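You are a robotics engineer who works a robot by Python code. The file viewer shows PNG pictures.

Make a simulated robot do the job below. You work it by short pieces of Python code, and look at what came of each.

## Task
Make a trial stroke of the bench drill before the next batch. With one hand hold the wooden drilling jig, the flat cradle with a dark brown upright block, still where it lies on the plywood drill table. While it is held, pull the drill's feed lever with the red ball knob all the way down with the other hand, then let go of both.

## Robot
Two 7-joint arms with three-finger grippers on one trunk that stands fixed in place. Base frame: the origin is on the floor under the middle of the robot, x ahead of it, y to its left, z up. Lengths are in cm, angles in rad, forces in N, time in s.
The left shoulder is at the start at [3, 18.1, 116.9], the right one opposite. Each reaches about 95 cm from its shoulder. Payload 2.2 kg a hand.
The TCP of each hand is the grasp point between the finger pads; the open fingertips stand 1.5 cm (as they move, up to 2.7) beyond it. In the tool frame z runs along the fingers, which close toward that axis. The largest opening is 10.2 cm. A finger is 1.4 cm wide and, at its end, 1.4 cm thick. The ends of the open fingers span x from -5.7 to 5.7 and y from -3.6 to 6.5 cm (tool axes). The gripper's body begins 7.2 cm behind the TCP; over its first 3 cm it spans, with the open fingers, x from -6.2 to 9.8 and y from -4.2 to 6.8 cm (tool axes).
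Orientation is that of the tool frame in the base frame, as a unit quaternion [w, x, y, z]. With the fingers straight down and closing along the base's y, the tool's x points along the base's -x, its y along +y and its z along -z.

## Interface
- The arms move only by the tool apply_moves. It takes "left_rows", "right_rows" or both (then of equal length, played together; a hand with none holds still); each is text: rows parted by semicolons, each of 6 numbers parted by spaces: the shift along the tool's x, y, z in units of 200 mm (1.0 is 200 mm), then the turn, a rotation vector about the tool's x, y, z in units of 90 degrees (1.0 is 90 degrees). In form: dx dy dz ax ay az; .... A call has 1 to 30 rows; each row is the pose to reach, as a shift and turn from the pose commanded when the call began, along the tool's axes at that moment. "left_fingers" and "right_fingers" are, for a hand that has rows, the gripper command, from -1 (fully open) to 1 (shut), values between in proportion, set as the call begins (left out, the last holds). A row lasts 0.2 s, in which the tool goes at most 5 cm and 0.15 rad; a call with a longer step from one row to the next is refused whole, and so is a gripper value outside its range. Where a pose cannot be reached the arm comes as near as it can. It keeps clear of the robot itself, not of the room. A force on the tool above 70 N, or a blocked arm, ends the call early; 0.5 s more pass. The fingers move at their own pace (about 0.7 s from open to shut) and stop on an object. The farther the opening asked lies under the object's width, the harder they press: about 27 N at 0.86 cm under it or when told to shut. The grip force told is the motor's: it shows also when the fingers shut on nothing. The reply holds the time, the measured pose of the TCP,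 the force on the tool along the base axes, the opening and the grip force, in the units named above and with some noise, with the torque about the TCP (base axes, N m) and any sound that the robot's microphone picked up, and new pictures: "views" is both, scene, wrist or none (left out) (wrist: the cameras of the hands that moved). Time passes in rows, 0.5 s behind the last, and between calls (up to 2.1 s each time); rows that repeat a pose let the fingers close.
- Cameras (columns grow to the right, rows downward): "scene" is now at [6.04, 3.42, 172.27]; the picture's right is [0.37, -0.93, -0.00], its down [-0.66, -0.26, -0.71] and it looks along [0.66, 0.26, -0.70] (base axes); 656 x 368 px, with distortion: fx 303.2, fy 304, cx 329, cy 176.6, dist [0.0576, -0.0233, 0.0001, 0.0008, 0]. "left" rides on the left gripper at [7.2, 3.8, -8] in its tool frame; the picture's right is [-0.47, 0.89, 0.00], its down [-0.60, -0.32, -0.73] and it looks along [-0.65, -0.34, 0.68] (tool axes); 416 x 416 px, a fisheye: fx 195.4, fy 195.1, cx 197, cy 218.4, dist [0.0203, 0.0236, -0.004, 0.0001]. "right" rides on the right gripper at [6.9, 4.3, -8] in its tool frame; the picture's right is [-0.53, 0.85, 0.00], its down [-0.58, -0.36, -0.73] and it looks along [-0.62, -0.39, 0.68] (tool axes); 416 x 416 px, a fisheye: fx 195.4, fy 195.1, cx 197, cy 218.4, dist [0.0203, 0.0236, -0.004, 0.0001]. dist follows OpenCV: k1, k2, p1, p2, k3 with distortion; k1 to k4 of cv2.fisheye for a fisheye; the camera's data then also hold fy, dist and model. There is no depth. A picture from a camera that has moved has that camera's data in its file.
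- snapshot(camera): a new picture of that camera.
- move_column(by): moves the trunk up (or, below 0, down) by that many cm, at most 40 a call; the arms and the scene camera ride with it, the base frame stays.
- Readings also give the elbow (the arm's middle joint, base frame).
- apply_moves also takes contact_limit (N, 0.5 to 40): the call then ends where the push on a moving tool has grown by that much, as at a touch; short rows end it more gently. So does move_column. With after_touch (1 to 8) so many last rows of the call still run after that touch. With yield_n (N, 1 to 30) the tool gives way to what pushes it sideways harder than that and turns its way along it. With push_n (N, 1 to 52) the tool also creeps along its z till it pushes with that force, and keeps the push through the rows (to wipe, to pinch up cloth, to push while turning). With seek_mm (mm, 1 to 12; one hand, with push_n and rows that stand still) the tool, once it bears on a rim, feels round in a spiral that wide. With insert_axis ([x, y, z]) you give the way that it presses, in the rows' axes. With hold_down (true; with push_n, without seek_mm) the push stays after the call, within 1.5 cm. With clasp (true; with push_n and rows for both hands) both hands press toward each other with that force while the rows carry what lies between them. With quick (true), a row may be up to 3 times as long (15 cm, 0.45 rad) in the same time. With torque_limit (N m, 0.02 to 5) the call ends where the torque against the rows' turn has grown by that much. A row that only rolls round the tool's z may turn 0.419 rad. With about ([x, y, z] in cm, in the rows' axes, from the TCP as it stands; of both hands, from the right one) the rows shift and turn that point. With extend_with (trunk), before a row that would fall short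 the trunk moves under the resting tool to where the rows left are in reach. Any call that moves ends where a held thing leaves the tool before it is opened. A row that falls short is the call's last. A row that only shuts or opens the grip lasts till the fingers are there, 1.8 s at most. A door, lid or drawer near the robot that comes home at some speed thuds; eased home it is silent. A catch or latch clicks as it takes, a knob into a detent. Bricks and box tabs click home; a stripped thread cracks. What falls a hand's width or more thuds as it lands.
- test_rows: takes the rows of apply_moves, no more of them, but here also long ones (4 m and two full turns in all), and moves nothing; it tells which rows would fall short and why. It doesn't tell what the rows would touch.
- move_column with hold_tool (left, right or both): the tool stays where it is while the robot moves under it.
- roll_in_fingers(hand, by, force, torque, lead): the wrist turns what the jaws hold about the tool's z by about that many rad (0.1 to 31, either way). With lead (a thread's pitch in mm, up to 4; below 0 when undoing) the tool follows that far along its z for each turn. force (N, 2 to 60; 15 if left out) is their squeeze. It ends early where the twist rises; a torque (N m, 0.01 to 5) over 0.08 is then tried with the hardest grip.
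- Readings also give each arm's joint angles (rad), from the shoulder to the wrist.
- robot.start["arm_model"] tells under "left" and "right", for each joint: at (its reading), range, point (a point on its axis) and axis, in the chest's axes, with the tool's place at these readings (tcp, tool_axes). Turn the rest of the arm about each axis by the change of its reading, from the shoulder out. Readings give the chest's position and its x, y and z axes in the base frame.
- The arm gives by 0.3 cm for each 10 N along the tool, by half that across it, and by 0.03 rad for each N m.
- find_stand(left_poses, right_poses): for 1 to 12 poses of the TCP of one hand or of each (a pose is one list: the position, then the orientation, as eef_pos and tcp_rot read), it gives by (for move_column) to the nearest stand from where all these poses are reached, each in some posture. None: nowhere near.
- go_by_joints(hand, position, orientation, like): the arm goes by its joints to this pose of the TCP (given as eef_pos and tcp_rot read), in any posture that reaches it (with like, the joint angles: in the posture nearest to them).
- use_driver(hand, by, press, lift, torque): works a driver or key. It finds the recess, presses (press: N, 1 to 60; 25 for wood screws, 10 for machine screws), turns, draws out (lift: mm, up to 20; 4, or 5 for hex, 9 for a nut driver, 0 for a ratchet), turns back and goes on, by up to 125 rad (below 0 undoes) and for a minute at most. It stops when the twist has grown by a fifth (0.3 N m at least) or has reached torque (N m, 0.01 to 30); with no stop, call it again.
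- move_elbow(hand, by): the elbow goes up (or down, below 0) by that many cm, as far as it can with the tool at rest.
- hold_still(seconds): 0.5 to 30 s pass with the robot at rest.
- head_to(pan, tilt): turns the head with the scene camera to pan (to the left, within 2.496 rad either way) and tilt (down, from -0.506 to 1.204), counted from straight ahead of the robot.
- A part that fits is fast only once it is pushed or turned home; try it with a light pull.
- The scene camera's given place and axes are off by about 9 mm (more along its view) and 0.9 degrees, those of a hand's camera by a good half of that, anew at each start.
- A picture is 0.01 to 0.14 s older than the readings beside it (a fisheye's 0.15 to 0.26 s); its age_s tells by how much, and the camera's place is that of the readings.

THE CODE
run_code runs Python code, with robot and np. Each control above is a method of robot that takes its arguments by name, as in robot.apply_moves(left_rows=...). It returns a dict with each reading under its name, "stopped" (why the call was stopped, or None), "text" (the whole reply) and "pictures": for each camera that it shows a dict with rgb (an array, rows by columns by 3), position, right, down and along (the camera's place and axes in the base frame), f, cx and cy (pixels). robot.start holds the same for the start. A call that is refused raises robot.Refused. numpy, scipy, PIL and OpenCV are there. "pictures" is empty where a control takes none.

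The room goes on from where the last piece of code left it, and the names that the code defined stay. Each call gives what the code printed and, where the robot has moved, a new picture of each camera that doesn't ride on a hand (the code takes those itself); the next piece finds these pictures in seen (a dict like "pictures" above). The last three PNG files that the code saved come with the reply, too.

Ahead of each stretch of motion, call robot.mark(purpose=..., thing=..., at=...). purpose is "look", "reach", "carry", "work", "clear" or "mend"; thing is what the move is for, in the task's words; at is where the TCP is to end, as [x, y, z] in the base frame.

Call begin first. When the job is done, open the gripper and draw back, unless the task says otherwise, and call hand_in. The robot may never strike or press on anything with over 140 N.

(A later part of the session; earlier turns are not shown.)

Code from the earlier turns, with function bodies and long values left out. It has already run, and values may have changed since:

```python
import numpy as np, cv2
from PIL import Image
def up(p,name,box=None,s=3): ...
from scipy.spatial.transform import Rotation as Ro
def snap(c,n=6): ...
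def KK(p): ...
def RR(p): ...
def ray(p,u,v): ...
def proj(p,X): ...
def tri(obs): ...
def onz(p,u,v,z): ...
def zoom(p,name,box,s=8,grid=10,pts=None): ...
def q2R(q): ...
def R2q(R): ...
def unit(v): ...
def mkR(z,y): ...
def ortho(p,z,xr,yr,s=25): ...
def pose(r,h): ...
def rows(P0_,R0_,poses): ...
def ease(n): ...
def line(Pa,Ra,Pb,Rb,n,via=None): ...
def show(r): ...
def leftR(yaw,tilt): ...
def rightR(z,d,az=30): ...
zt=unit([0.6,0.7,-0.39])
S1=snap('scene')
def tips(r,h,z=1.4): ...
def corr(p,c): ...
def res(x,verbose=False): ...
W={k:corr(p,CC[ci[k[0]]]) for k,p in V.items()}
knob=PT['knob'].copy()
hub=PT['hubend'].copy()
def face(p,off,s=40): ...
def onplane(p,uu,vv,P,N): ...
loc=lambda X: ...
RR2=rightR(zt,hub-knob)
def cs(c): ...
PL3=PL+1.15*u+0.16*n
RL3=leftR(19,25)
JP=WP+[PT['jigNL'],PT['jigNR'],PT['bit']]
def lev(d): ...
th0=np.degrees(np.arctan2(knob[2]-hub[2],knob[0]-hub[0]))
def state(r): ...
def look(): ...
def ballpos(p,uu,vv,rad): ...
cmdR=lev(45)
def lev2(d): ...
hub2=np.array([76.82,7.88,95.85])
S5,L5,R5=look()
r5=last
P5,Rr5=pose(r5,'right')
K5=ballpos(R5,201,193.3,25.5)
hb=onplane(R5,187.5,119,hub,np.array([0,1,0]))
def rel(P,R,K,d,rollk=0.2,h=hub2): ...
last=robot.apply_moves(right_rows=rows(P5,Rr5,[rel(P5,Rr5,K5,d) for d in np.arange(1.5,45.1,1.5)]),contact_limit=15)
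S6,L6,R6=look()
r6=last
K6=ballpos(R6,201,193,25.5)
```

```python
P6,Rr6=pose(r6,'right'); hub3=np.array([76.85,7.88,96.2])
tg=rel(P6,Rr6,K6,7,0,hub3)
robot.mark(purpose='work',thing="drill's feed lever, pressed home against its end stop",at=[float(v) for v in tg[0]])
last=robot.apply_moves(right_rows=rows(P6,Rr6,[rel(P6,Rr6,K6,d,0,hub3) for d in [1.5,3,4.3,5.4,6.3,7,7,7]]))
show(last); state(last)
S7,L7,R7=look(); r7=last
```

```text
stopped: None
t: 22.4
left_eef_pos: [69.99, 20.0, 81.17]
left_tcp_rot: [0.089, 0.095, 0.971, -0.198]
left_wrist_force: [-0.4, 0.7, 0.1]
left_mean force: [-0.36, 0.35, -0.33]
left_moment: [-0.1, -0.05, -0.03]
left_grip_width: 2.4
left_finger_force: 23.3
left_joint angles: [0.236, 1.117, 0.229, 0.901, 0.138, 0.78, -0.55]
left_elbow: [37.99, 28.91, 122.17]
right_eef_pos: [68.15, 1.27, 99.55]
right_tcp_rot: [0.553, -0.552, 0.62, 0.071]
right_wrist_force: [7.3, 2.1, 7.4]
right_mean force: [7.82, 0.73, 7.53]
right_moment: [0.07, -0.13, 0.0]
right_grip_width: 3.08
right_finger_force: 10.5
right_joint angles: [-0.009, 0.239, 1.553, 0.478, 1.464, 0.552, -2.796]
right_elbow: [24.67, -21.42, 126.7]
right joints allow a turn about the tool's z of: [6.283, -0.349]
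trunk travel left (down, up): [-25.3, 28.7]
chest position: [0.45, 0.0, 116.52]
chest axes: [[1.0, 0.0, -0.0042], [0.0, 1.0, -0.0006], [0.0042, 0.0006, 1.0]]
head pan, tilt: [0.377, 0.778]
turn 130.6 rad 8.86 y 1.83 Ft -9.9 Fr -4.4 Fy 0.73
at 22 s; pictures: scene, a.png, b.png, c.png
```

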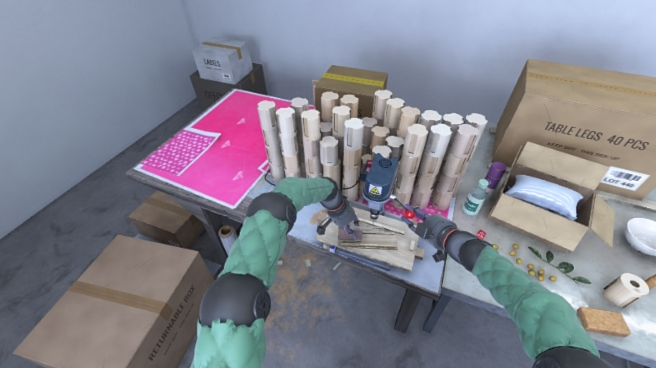

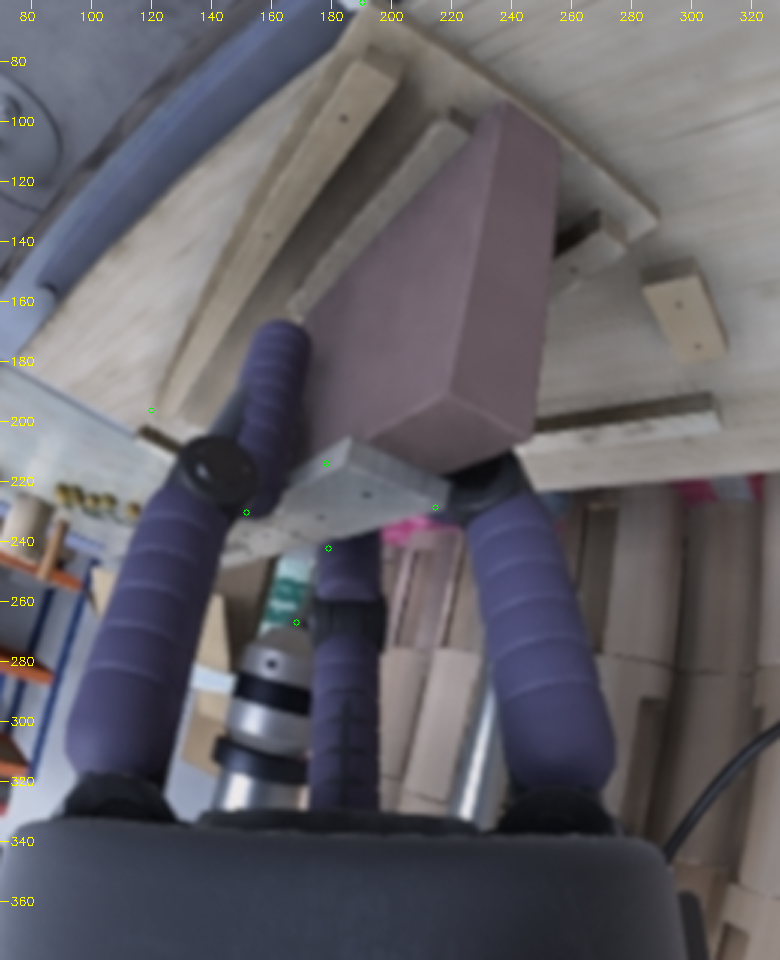

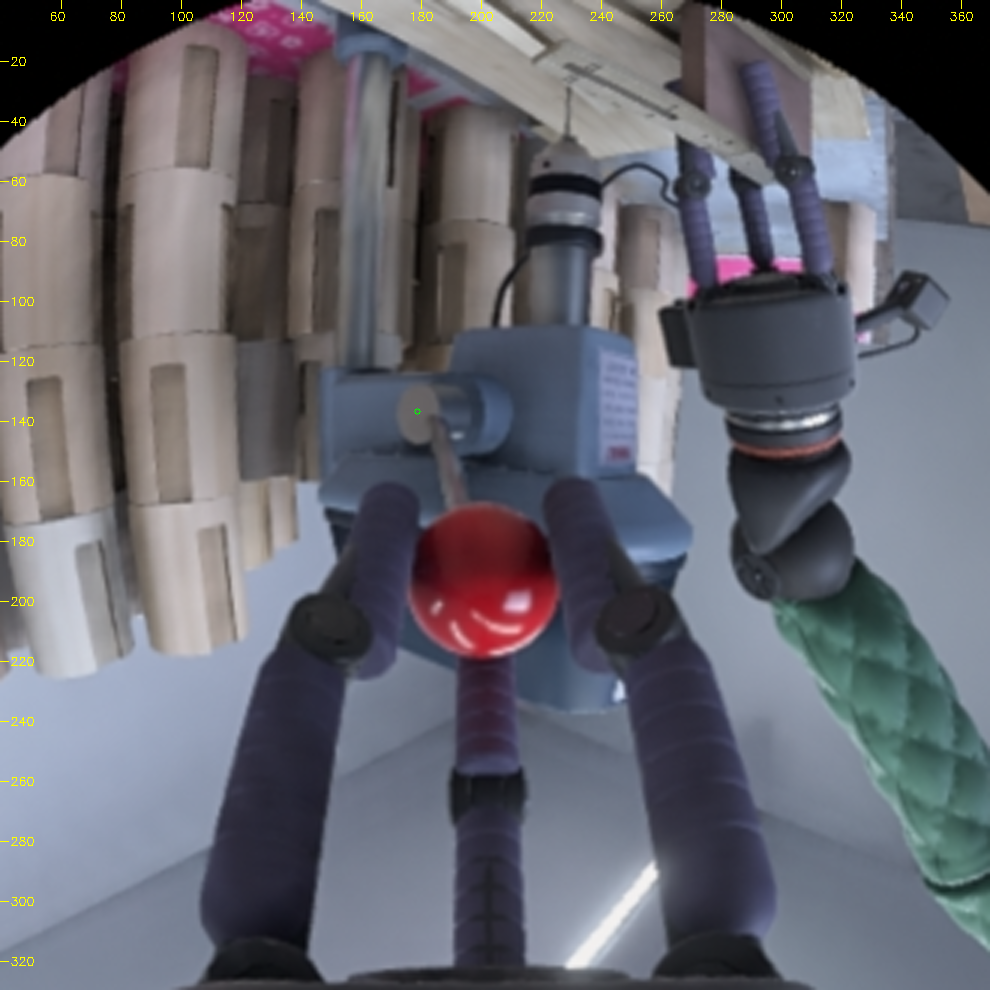

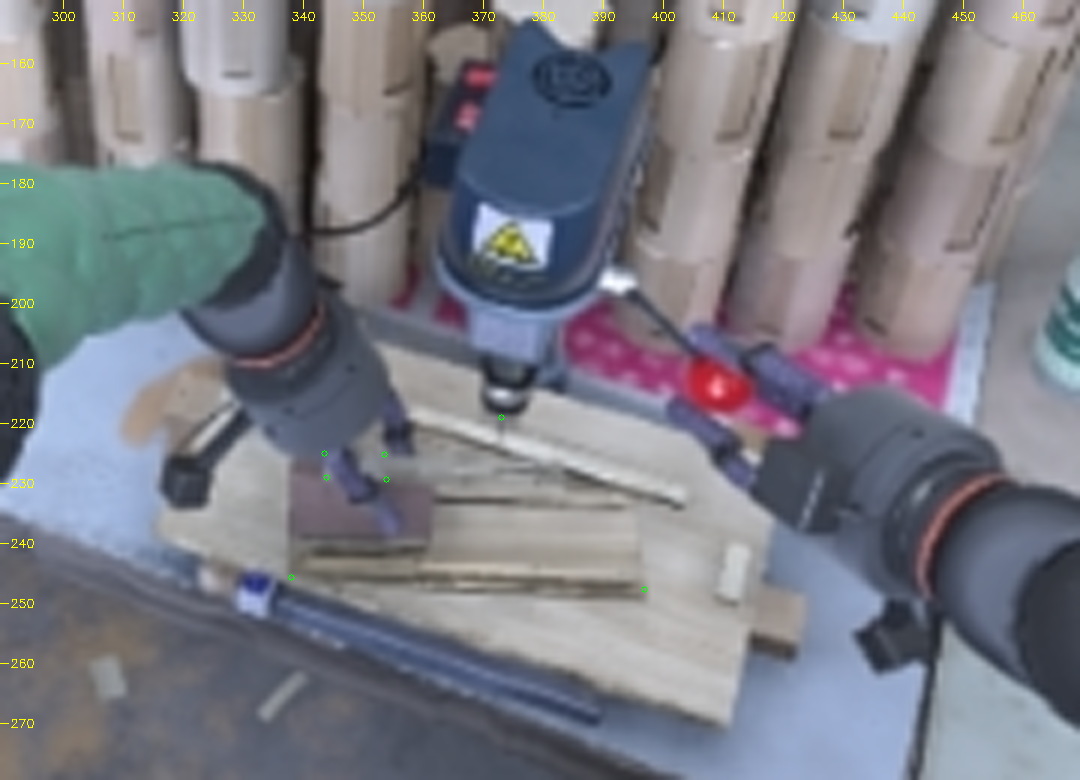

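```python
robot.mark(purpose='clear',thing="drill's feed lever with the red ball knob",at=[float(v) for v in P6])
last=robot.apply_moves(right_rows=rows(*tg,[rel(P6,Rr6,K6,d,0,hub3) for d in [3.5,1,1,1]]),right_fingers=0.24)
show(last); state(last)
S8,L8,R8=look(); r8=last
```

```text
stopped: None
t: 23.3
left_eef_pos: [69.96, 20.02, 81.18]
left_tcp_rot: [0.089, 0.095, 0.971, -0.198]
left_wrist_force: [-0.4, 0.3, -0.4]
left_mean force: [0.1, 0.16, -0.07]
left_moment: [-0.05, -0.05, -0.04]
left_grip_width: 2.4
left_finger_force: 24.2
left_joint angles: [0.236, 1.119, 0.227, 0.899, 0.136, 0.782, -0.548]
left_elbow: [37.99, 28.91, 122.17]
right_eef_pos: [67.9, 1.62, 99.79]
right_tcp_rot: [0.55, -0.555, 0.619, 0.074]
right_wrist_force: [-1.0, 2.6, 4.1]
right_mean force: [-0.62, 1.83, 4.11]
right_moment: [0.06, -0.04, 0.01]
right_grip_width: 3.78
right_finger_force: 2.3
right_joint angles: [-0.014, 0.239, 1.539, 0.492, 1.443, 0.553, -2.775]
right_elbow: [24.95, -21.5, 126.83]
right joints allow a turn about the tool's z of: [6.283, -0.349]
trunk travel left (down, up): [-25.3, 28.7]
chest position: [0.36, 0.05, 116.74]
chest axes: [[1.0, 0.0001, -0.0036], [-0.0001, 1.0, -0.0007], [0.0036, 0.0007, 1.0]]
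head pan, tilt: [0.377, 0.778]
turn 129.8 rad 9.19 y 2.18 Ft -3.5 Fr 2.2 Fy 1.83
at 23 s; pictures: scene, a.png, b.png, c.png
```

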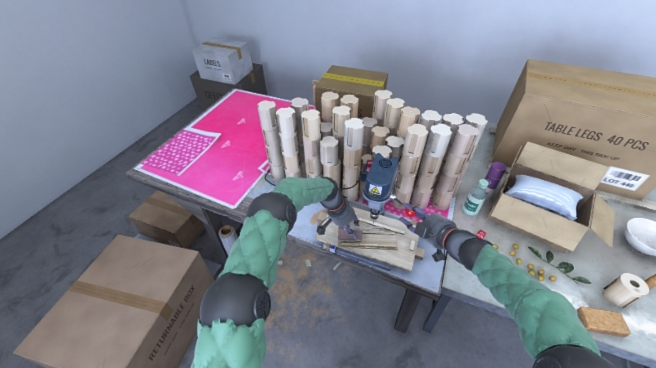

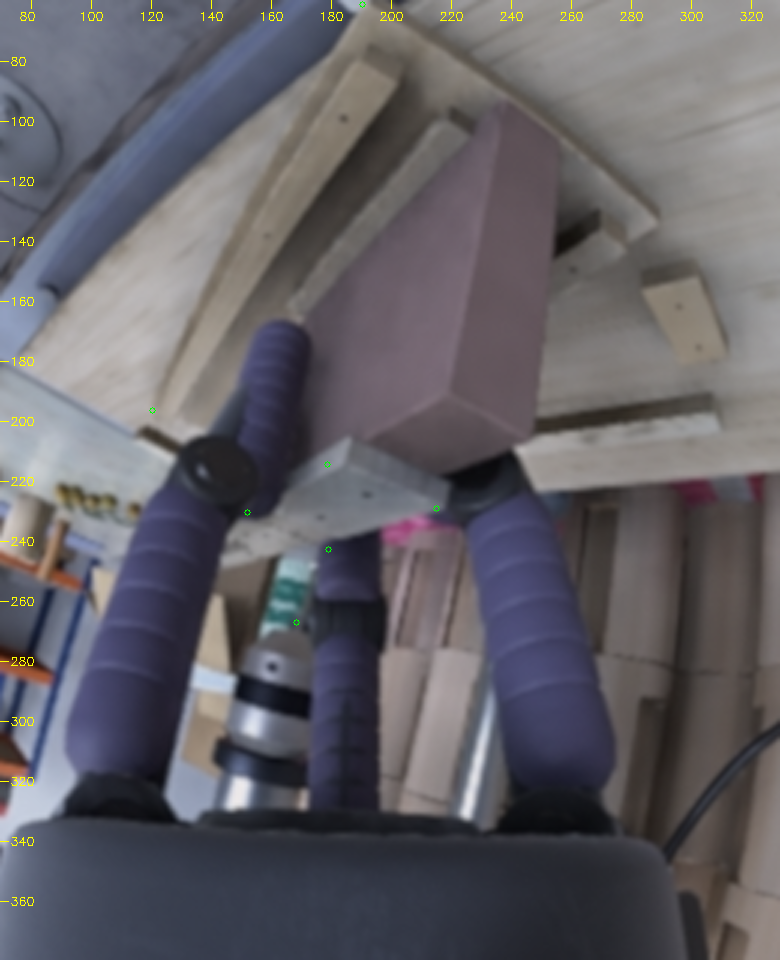

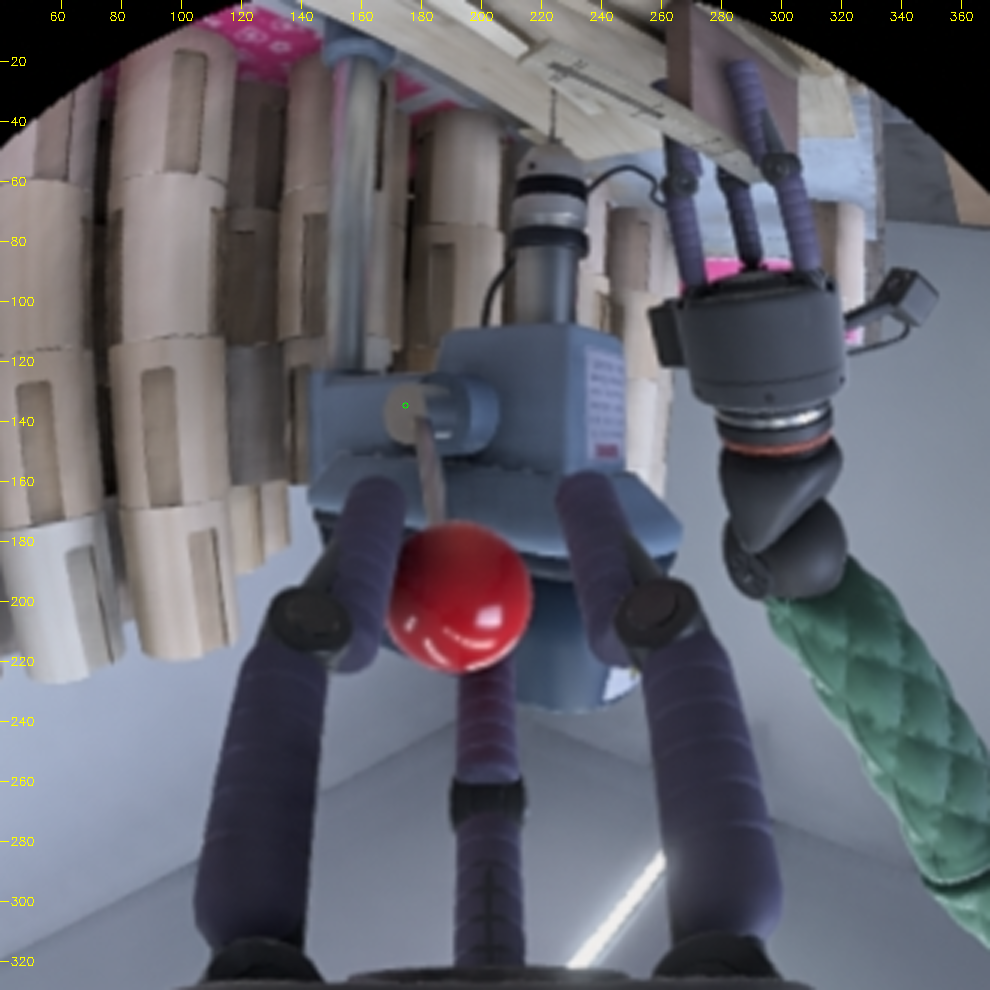

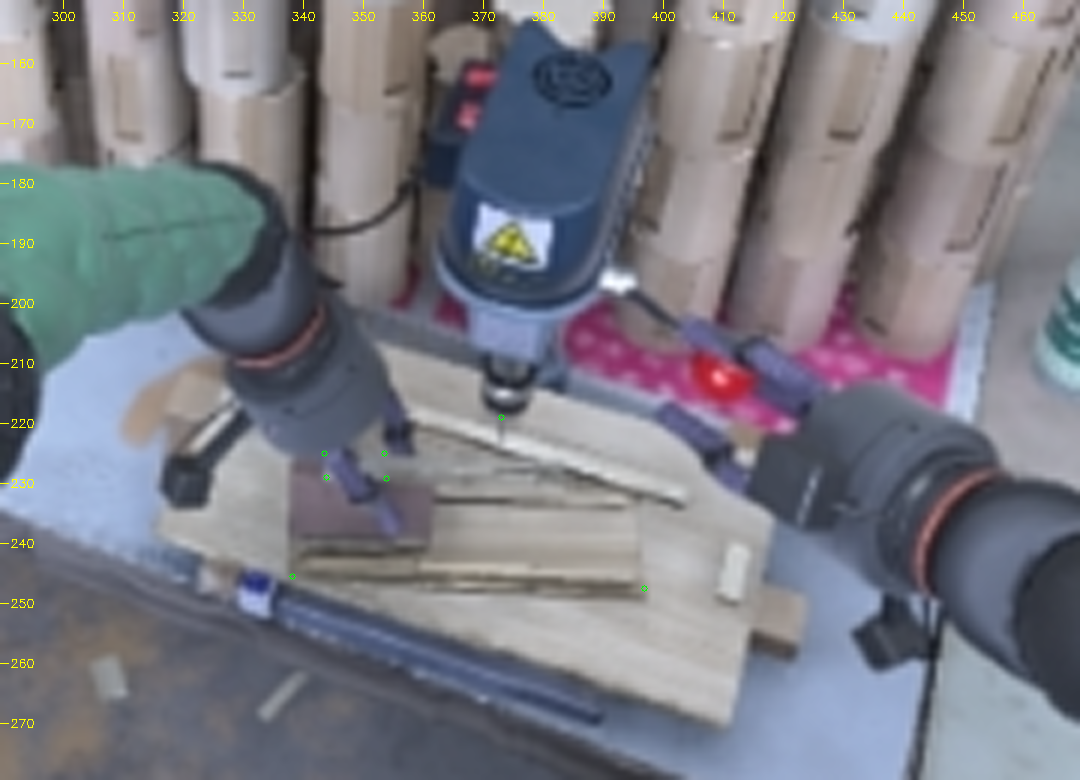

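```python
P8,Rr8=pose(r8,'right'); P8c=P8-0.03*np.array(r8['right_mean force'])
rv=Ro.from_matrix(Rr8.T@RR2).as_rotvec()
def arcP(d): return hub+Ro.from_rotvec([0,-np.radians(d),0]).apply(knob-hub)-0.85*zt
off=P8c-arcP(128); print(off)
path=[(arcP(128*(1-s))+off*max(0,1-3*s)*0.6,Rr8@Ro.from_rotvec(rv*s).as_matrix()) for s in ease(20)]
robot.mark(purpose='work',thing="drill's feed lever, eased back up on its spring",at=[float(v) for v in path[-1][0]])
last=robot.apply_moves(right_rows=rows(P8c,Rr8,path),right_fingers=0.33)
show(last); state(last)
S9,L9,R9=look(); r9=last
```

```text
[-0.72724898  0.04327046 -0.10817577]
stopped: None
t: 28.3
left_eef_pos: [70.0, 20.01, 81.17]
left_tcp_rot: [0.089, 0.095, 0.971, -0.198]
left_wrist_force: [0.0, 0.4, -0.1]
left_moment: [-0.01, -0.02, -0.03]
left_grip_width: 2.35
left_finger_force: 23.5
left_joint angles: [0.236, 1.115, 0.229, 0.902, 0.138, 0.778, -0.55]
left_elbow: [38.07, 29.02, 122.34]
right_eef_pos: [83.73, 1.33, 99.92]
right_tcp_rot: [0.396, -0.079, 0.832, 0.38]
right_wrist_force: [0.3, 2.1, 1.8]
right_moment: [0.0, 0.03, -0.02]
right_grip_width: 3.29
right_finger_force: 1.3
right_joint angles: [-0.014, 1.037, 0.51, 0.559, 1.173, 0.586, -1.196]
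right_elbow: [37.73, -19.81, 122.64]
right joints allow a turn about the tool's z of: [4.363, -2.094]
trunk travel left (down, up): [-25.3, 28.7]
chest position: [0.54, 0.11, 116.74]
chest axes: [[1.0, 0.0001, -0.0045], [-0.0001, 1.0, -0.0008], [0.0045, 0.0008, 1.0]]
head pan, tilt: [0.377, 0.778]
turn -0.6 rad 8.24 y 1.89 Ft 1.5 Fr 1.1 Fy 2.1
at 28 s; pictures: scene, a.png, b.png, c.png
```

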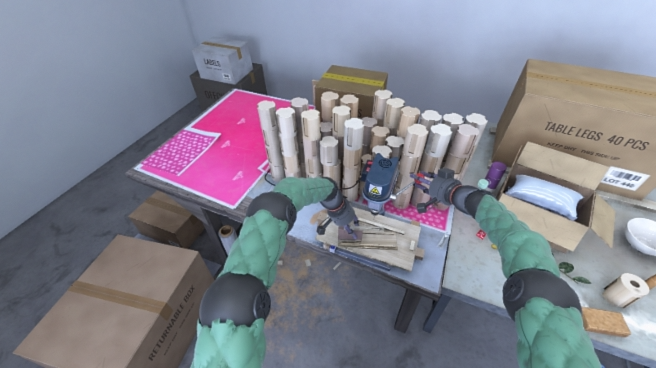

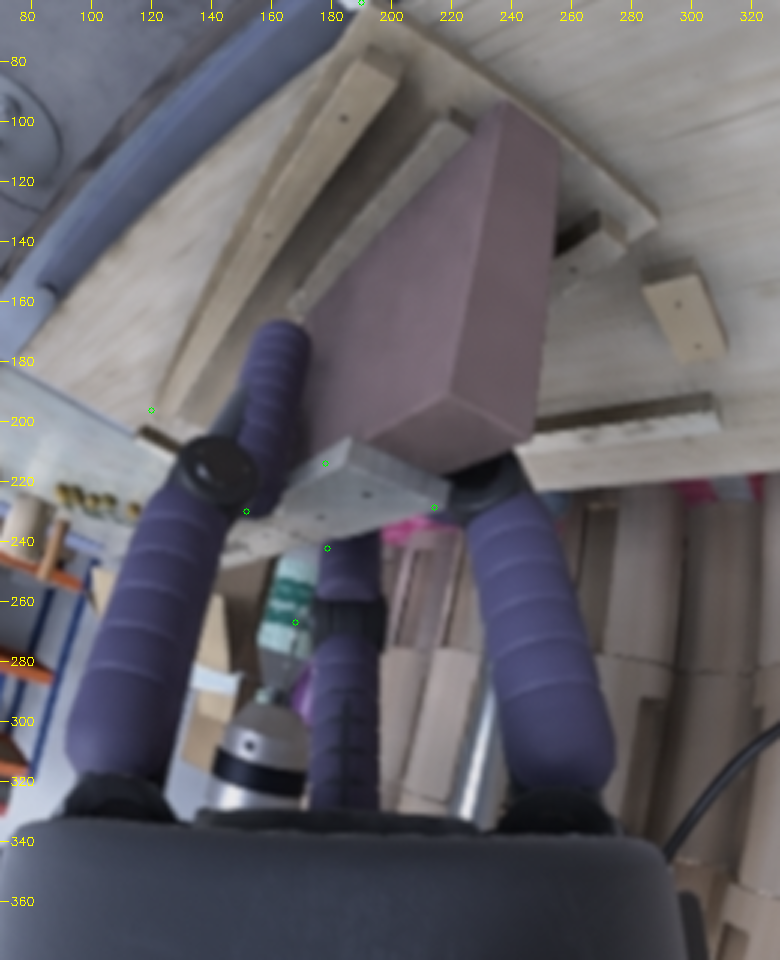

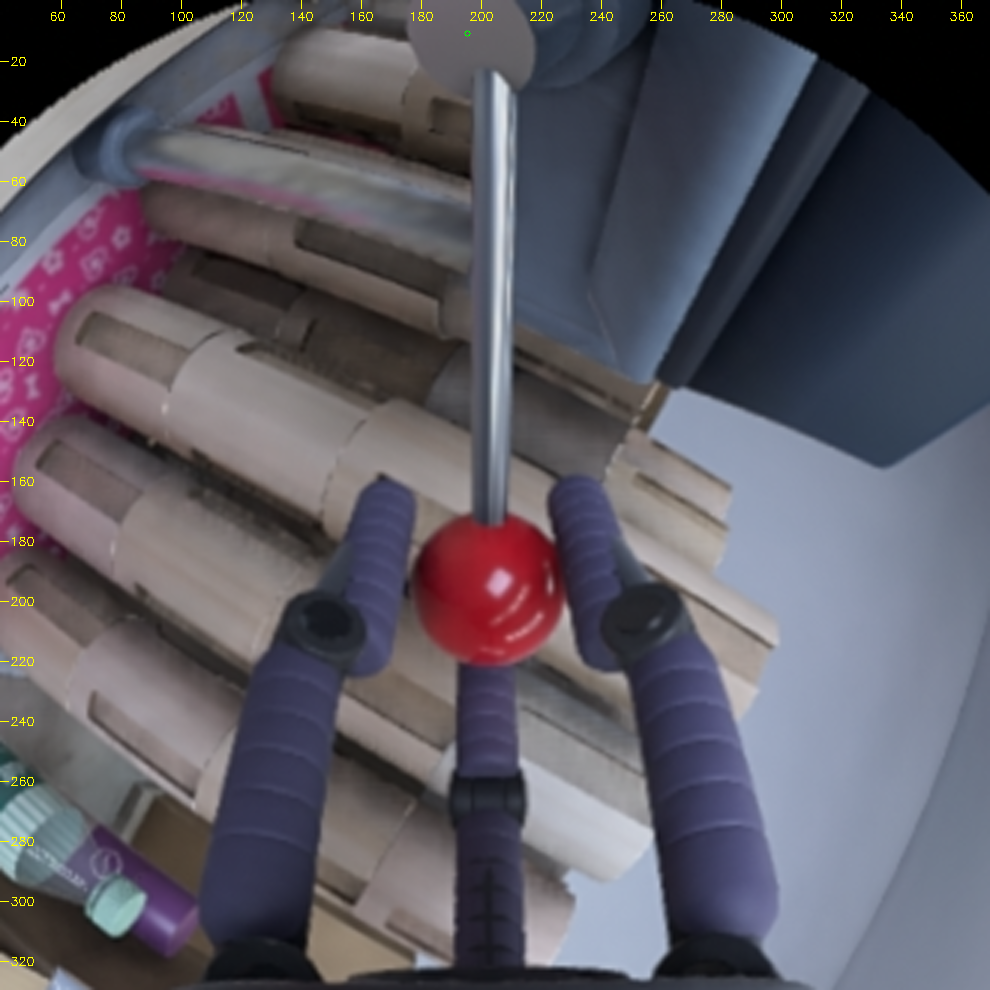

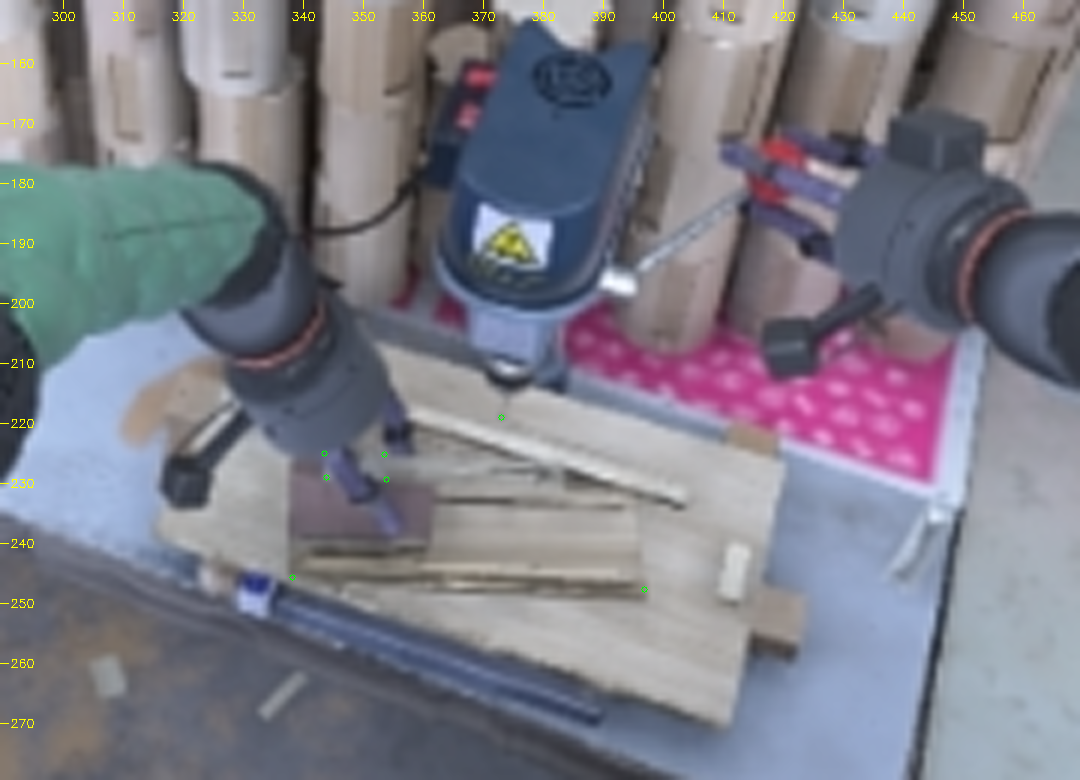

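```python
PRc,RRc=path[-1]
PLe=PL3-17*RL3[:,2]+np.array([-5,2,0]); PRe=PRc-15*zt+np.array([-2,0,1])
robot.mark(purpose='clear',thing='wooden drilling jig (left hand) and feed lever knob (right hand)',at=[float(v) for v in PLe])
lr=rows(PL3,RL3,line(PL3,RL3,PLe,RL3,9,via=PL3-13*RL3[:,2])); rr=rows(PRc,RRc,line(PRc,RRc,PRe,RRc,9,via=PRc-9*zt))
print(robot.test_rows(left_rows=lr,right_rows=rr)['text'])
last=robot.apply_moves(left_rows='0 0 0 0 0 0',right_rows='0 0 0 0 0 0',left_fingers=-0.4,right_fingers=-0.4)
print(last['stopped'],last['left_grip_width'],last['right_grip_width'],last['left_wrist_force'],last['right_wrist_force'],'heard' in last['text'])
if last['left_grip_width']>5.5 and last['right_grip_width']>5.5:
    last=robot.apply_moves(left_rows=lr,right_rows=rr,left_fingers=-1,right_fingers=-1)
show(last)
SA=cs('scene');LA=cs('left');RA=cs('right')
Image.fromarray(np.vstack([ortho(W['S0'],76.3,(60,82),(-6,35)),ortho(SA,76.3,(60,82),(-6,35))])).save('a.png')
zoom(LA,'b.png',(60,30,340,300),3,20,pts=JP);zoom(RA,'c.png',(60,0,340,270),3,20,pts=[knob,hub])
```

```text
every row is in reach
None 6.9 6.9 [-0.1, 0.6, -0.5] [-0.3, -0.3, -0.4] False
stopped: None
t: 32.1
left_eef_pos: [62.47, 28.64, 96.55]
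left_tcp_rot: [0.088, 0.095, 0.971, -0.199]
left_wrist_force: [0.6, -0.9, 0.7]
left_moment: [0.0, 0.02, 0.03]
left_grip_width: 10.01
left_finger_force: 0.0
left_joint angles: [0.316, 0.632, 0.276, 1.255, 0.14, 0.873, -0.62]
left_elbow: [29.85, 34.27, 135.95]
right_eef_pos: [72.86, -9.01, 106.73]
right_tcp_rot: [0.396, -0.077, 0.831, 0.383]
right_wrist_force: [-0.5, 0.1, -0.4]
right_moment: [-0.03, 0.01, 0.0]
right_grip_width: 9.99
right_finger_force: 0.0
right_joint angles: [0.119, 0.386, 0.885, 0.941, 1.293, 0.658, -1.426]
right_elbow: [28.73, -27.79, 133.9]
left joints allow a turn about the tool's z of: [2.269, -3.491]
right joints allow a turn about the tool's z of: [4.538, -1.92]
trunk travel left (down, up): [-25.3, 28.7]
chest position: [0.39, 0.15, 116.69]
chest axes: [[1.0, 0.0, -0.0039], [0.0, 1.0, -0.0005], [0.0039, 0.0005, 1.0]]
head pan, tilt: [0.377, 0.778]
at 32 s; pictures: scene, a.png, b.png, c.png
```

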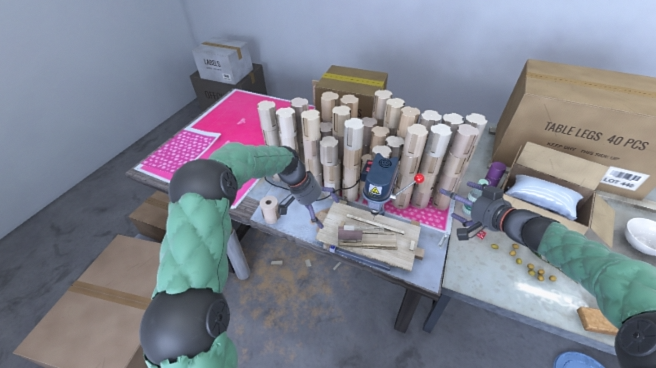

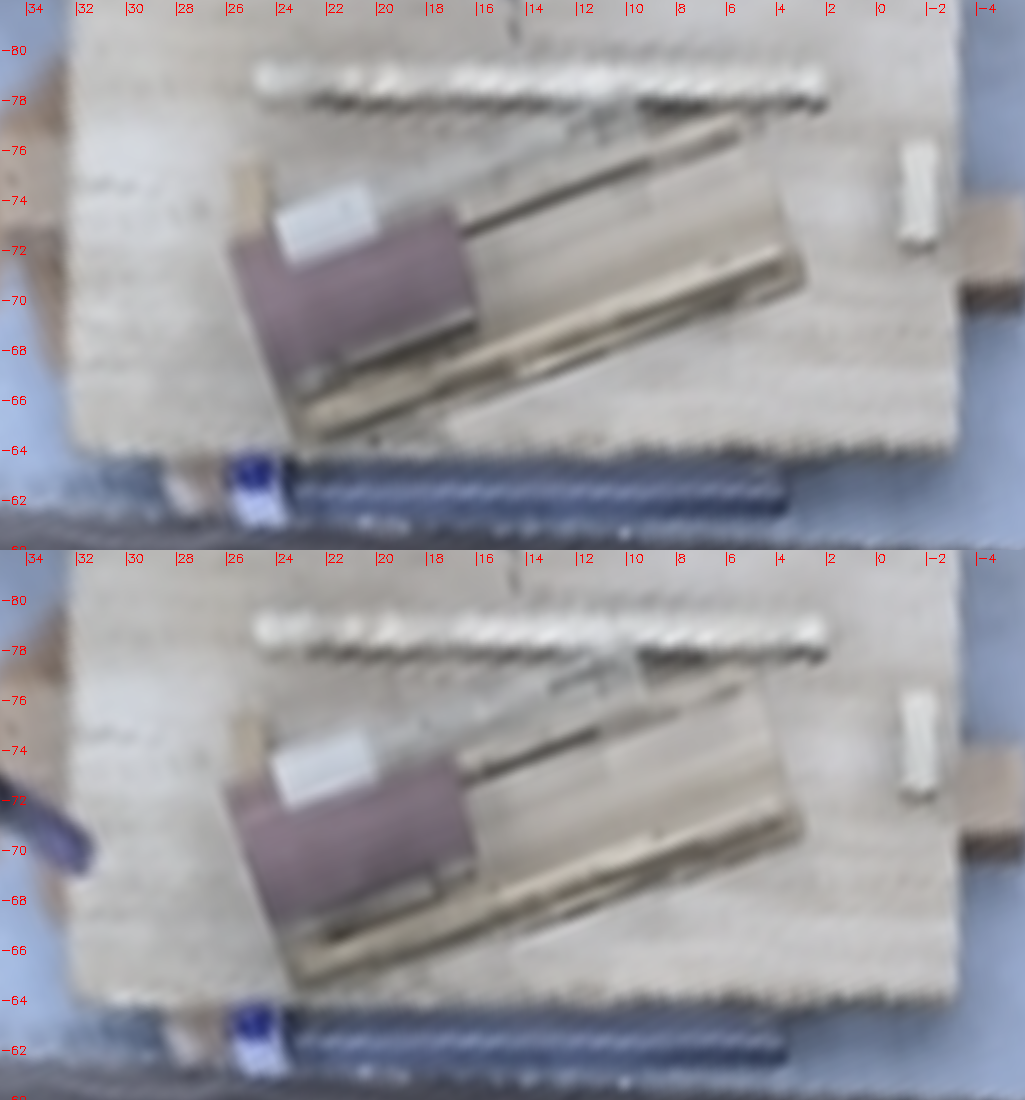

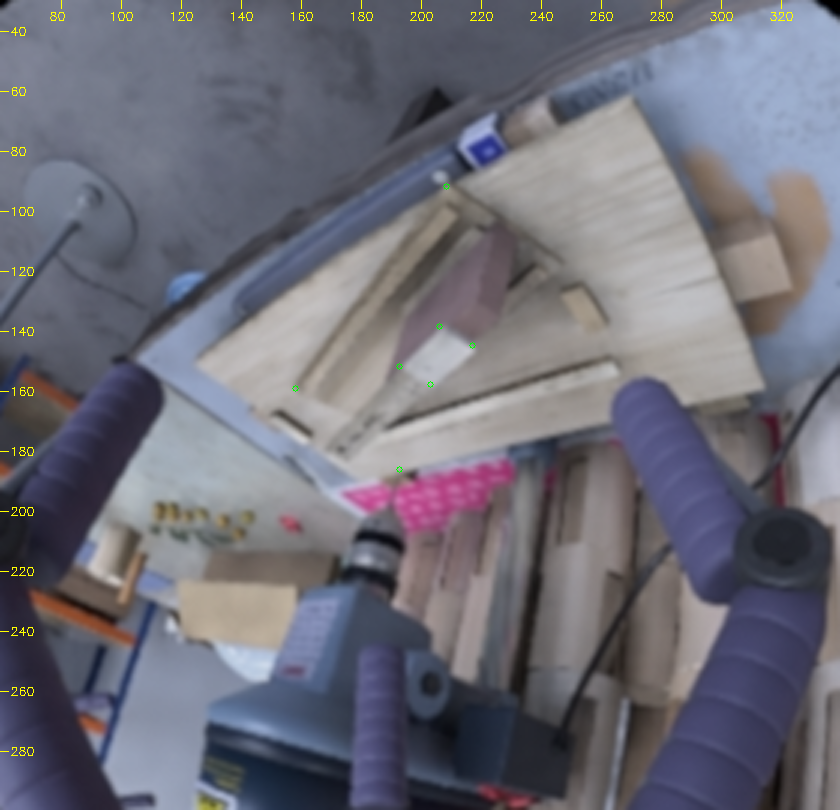

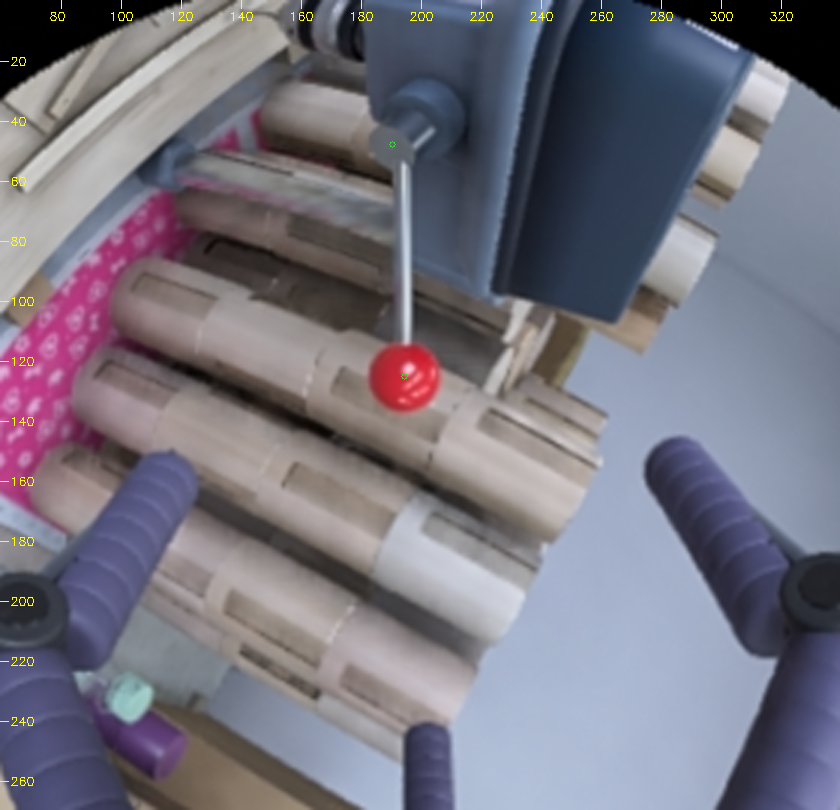

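Request:
hand_in()

```text
Handed in.
```

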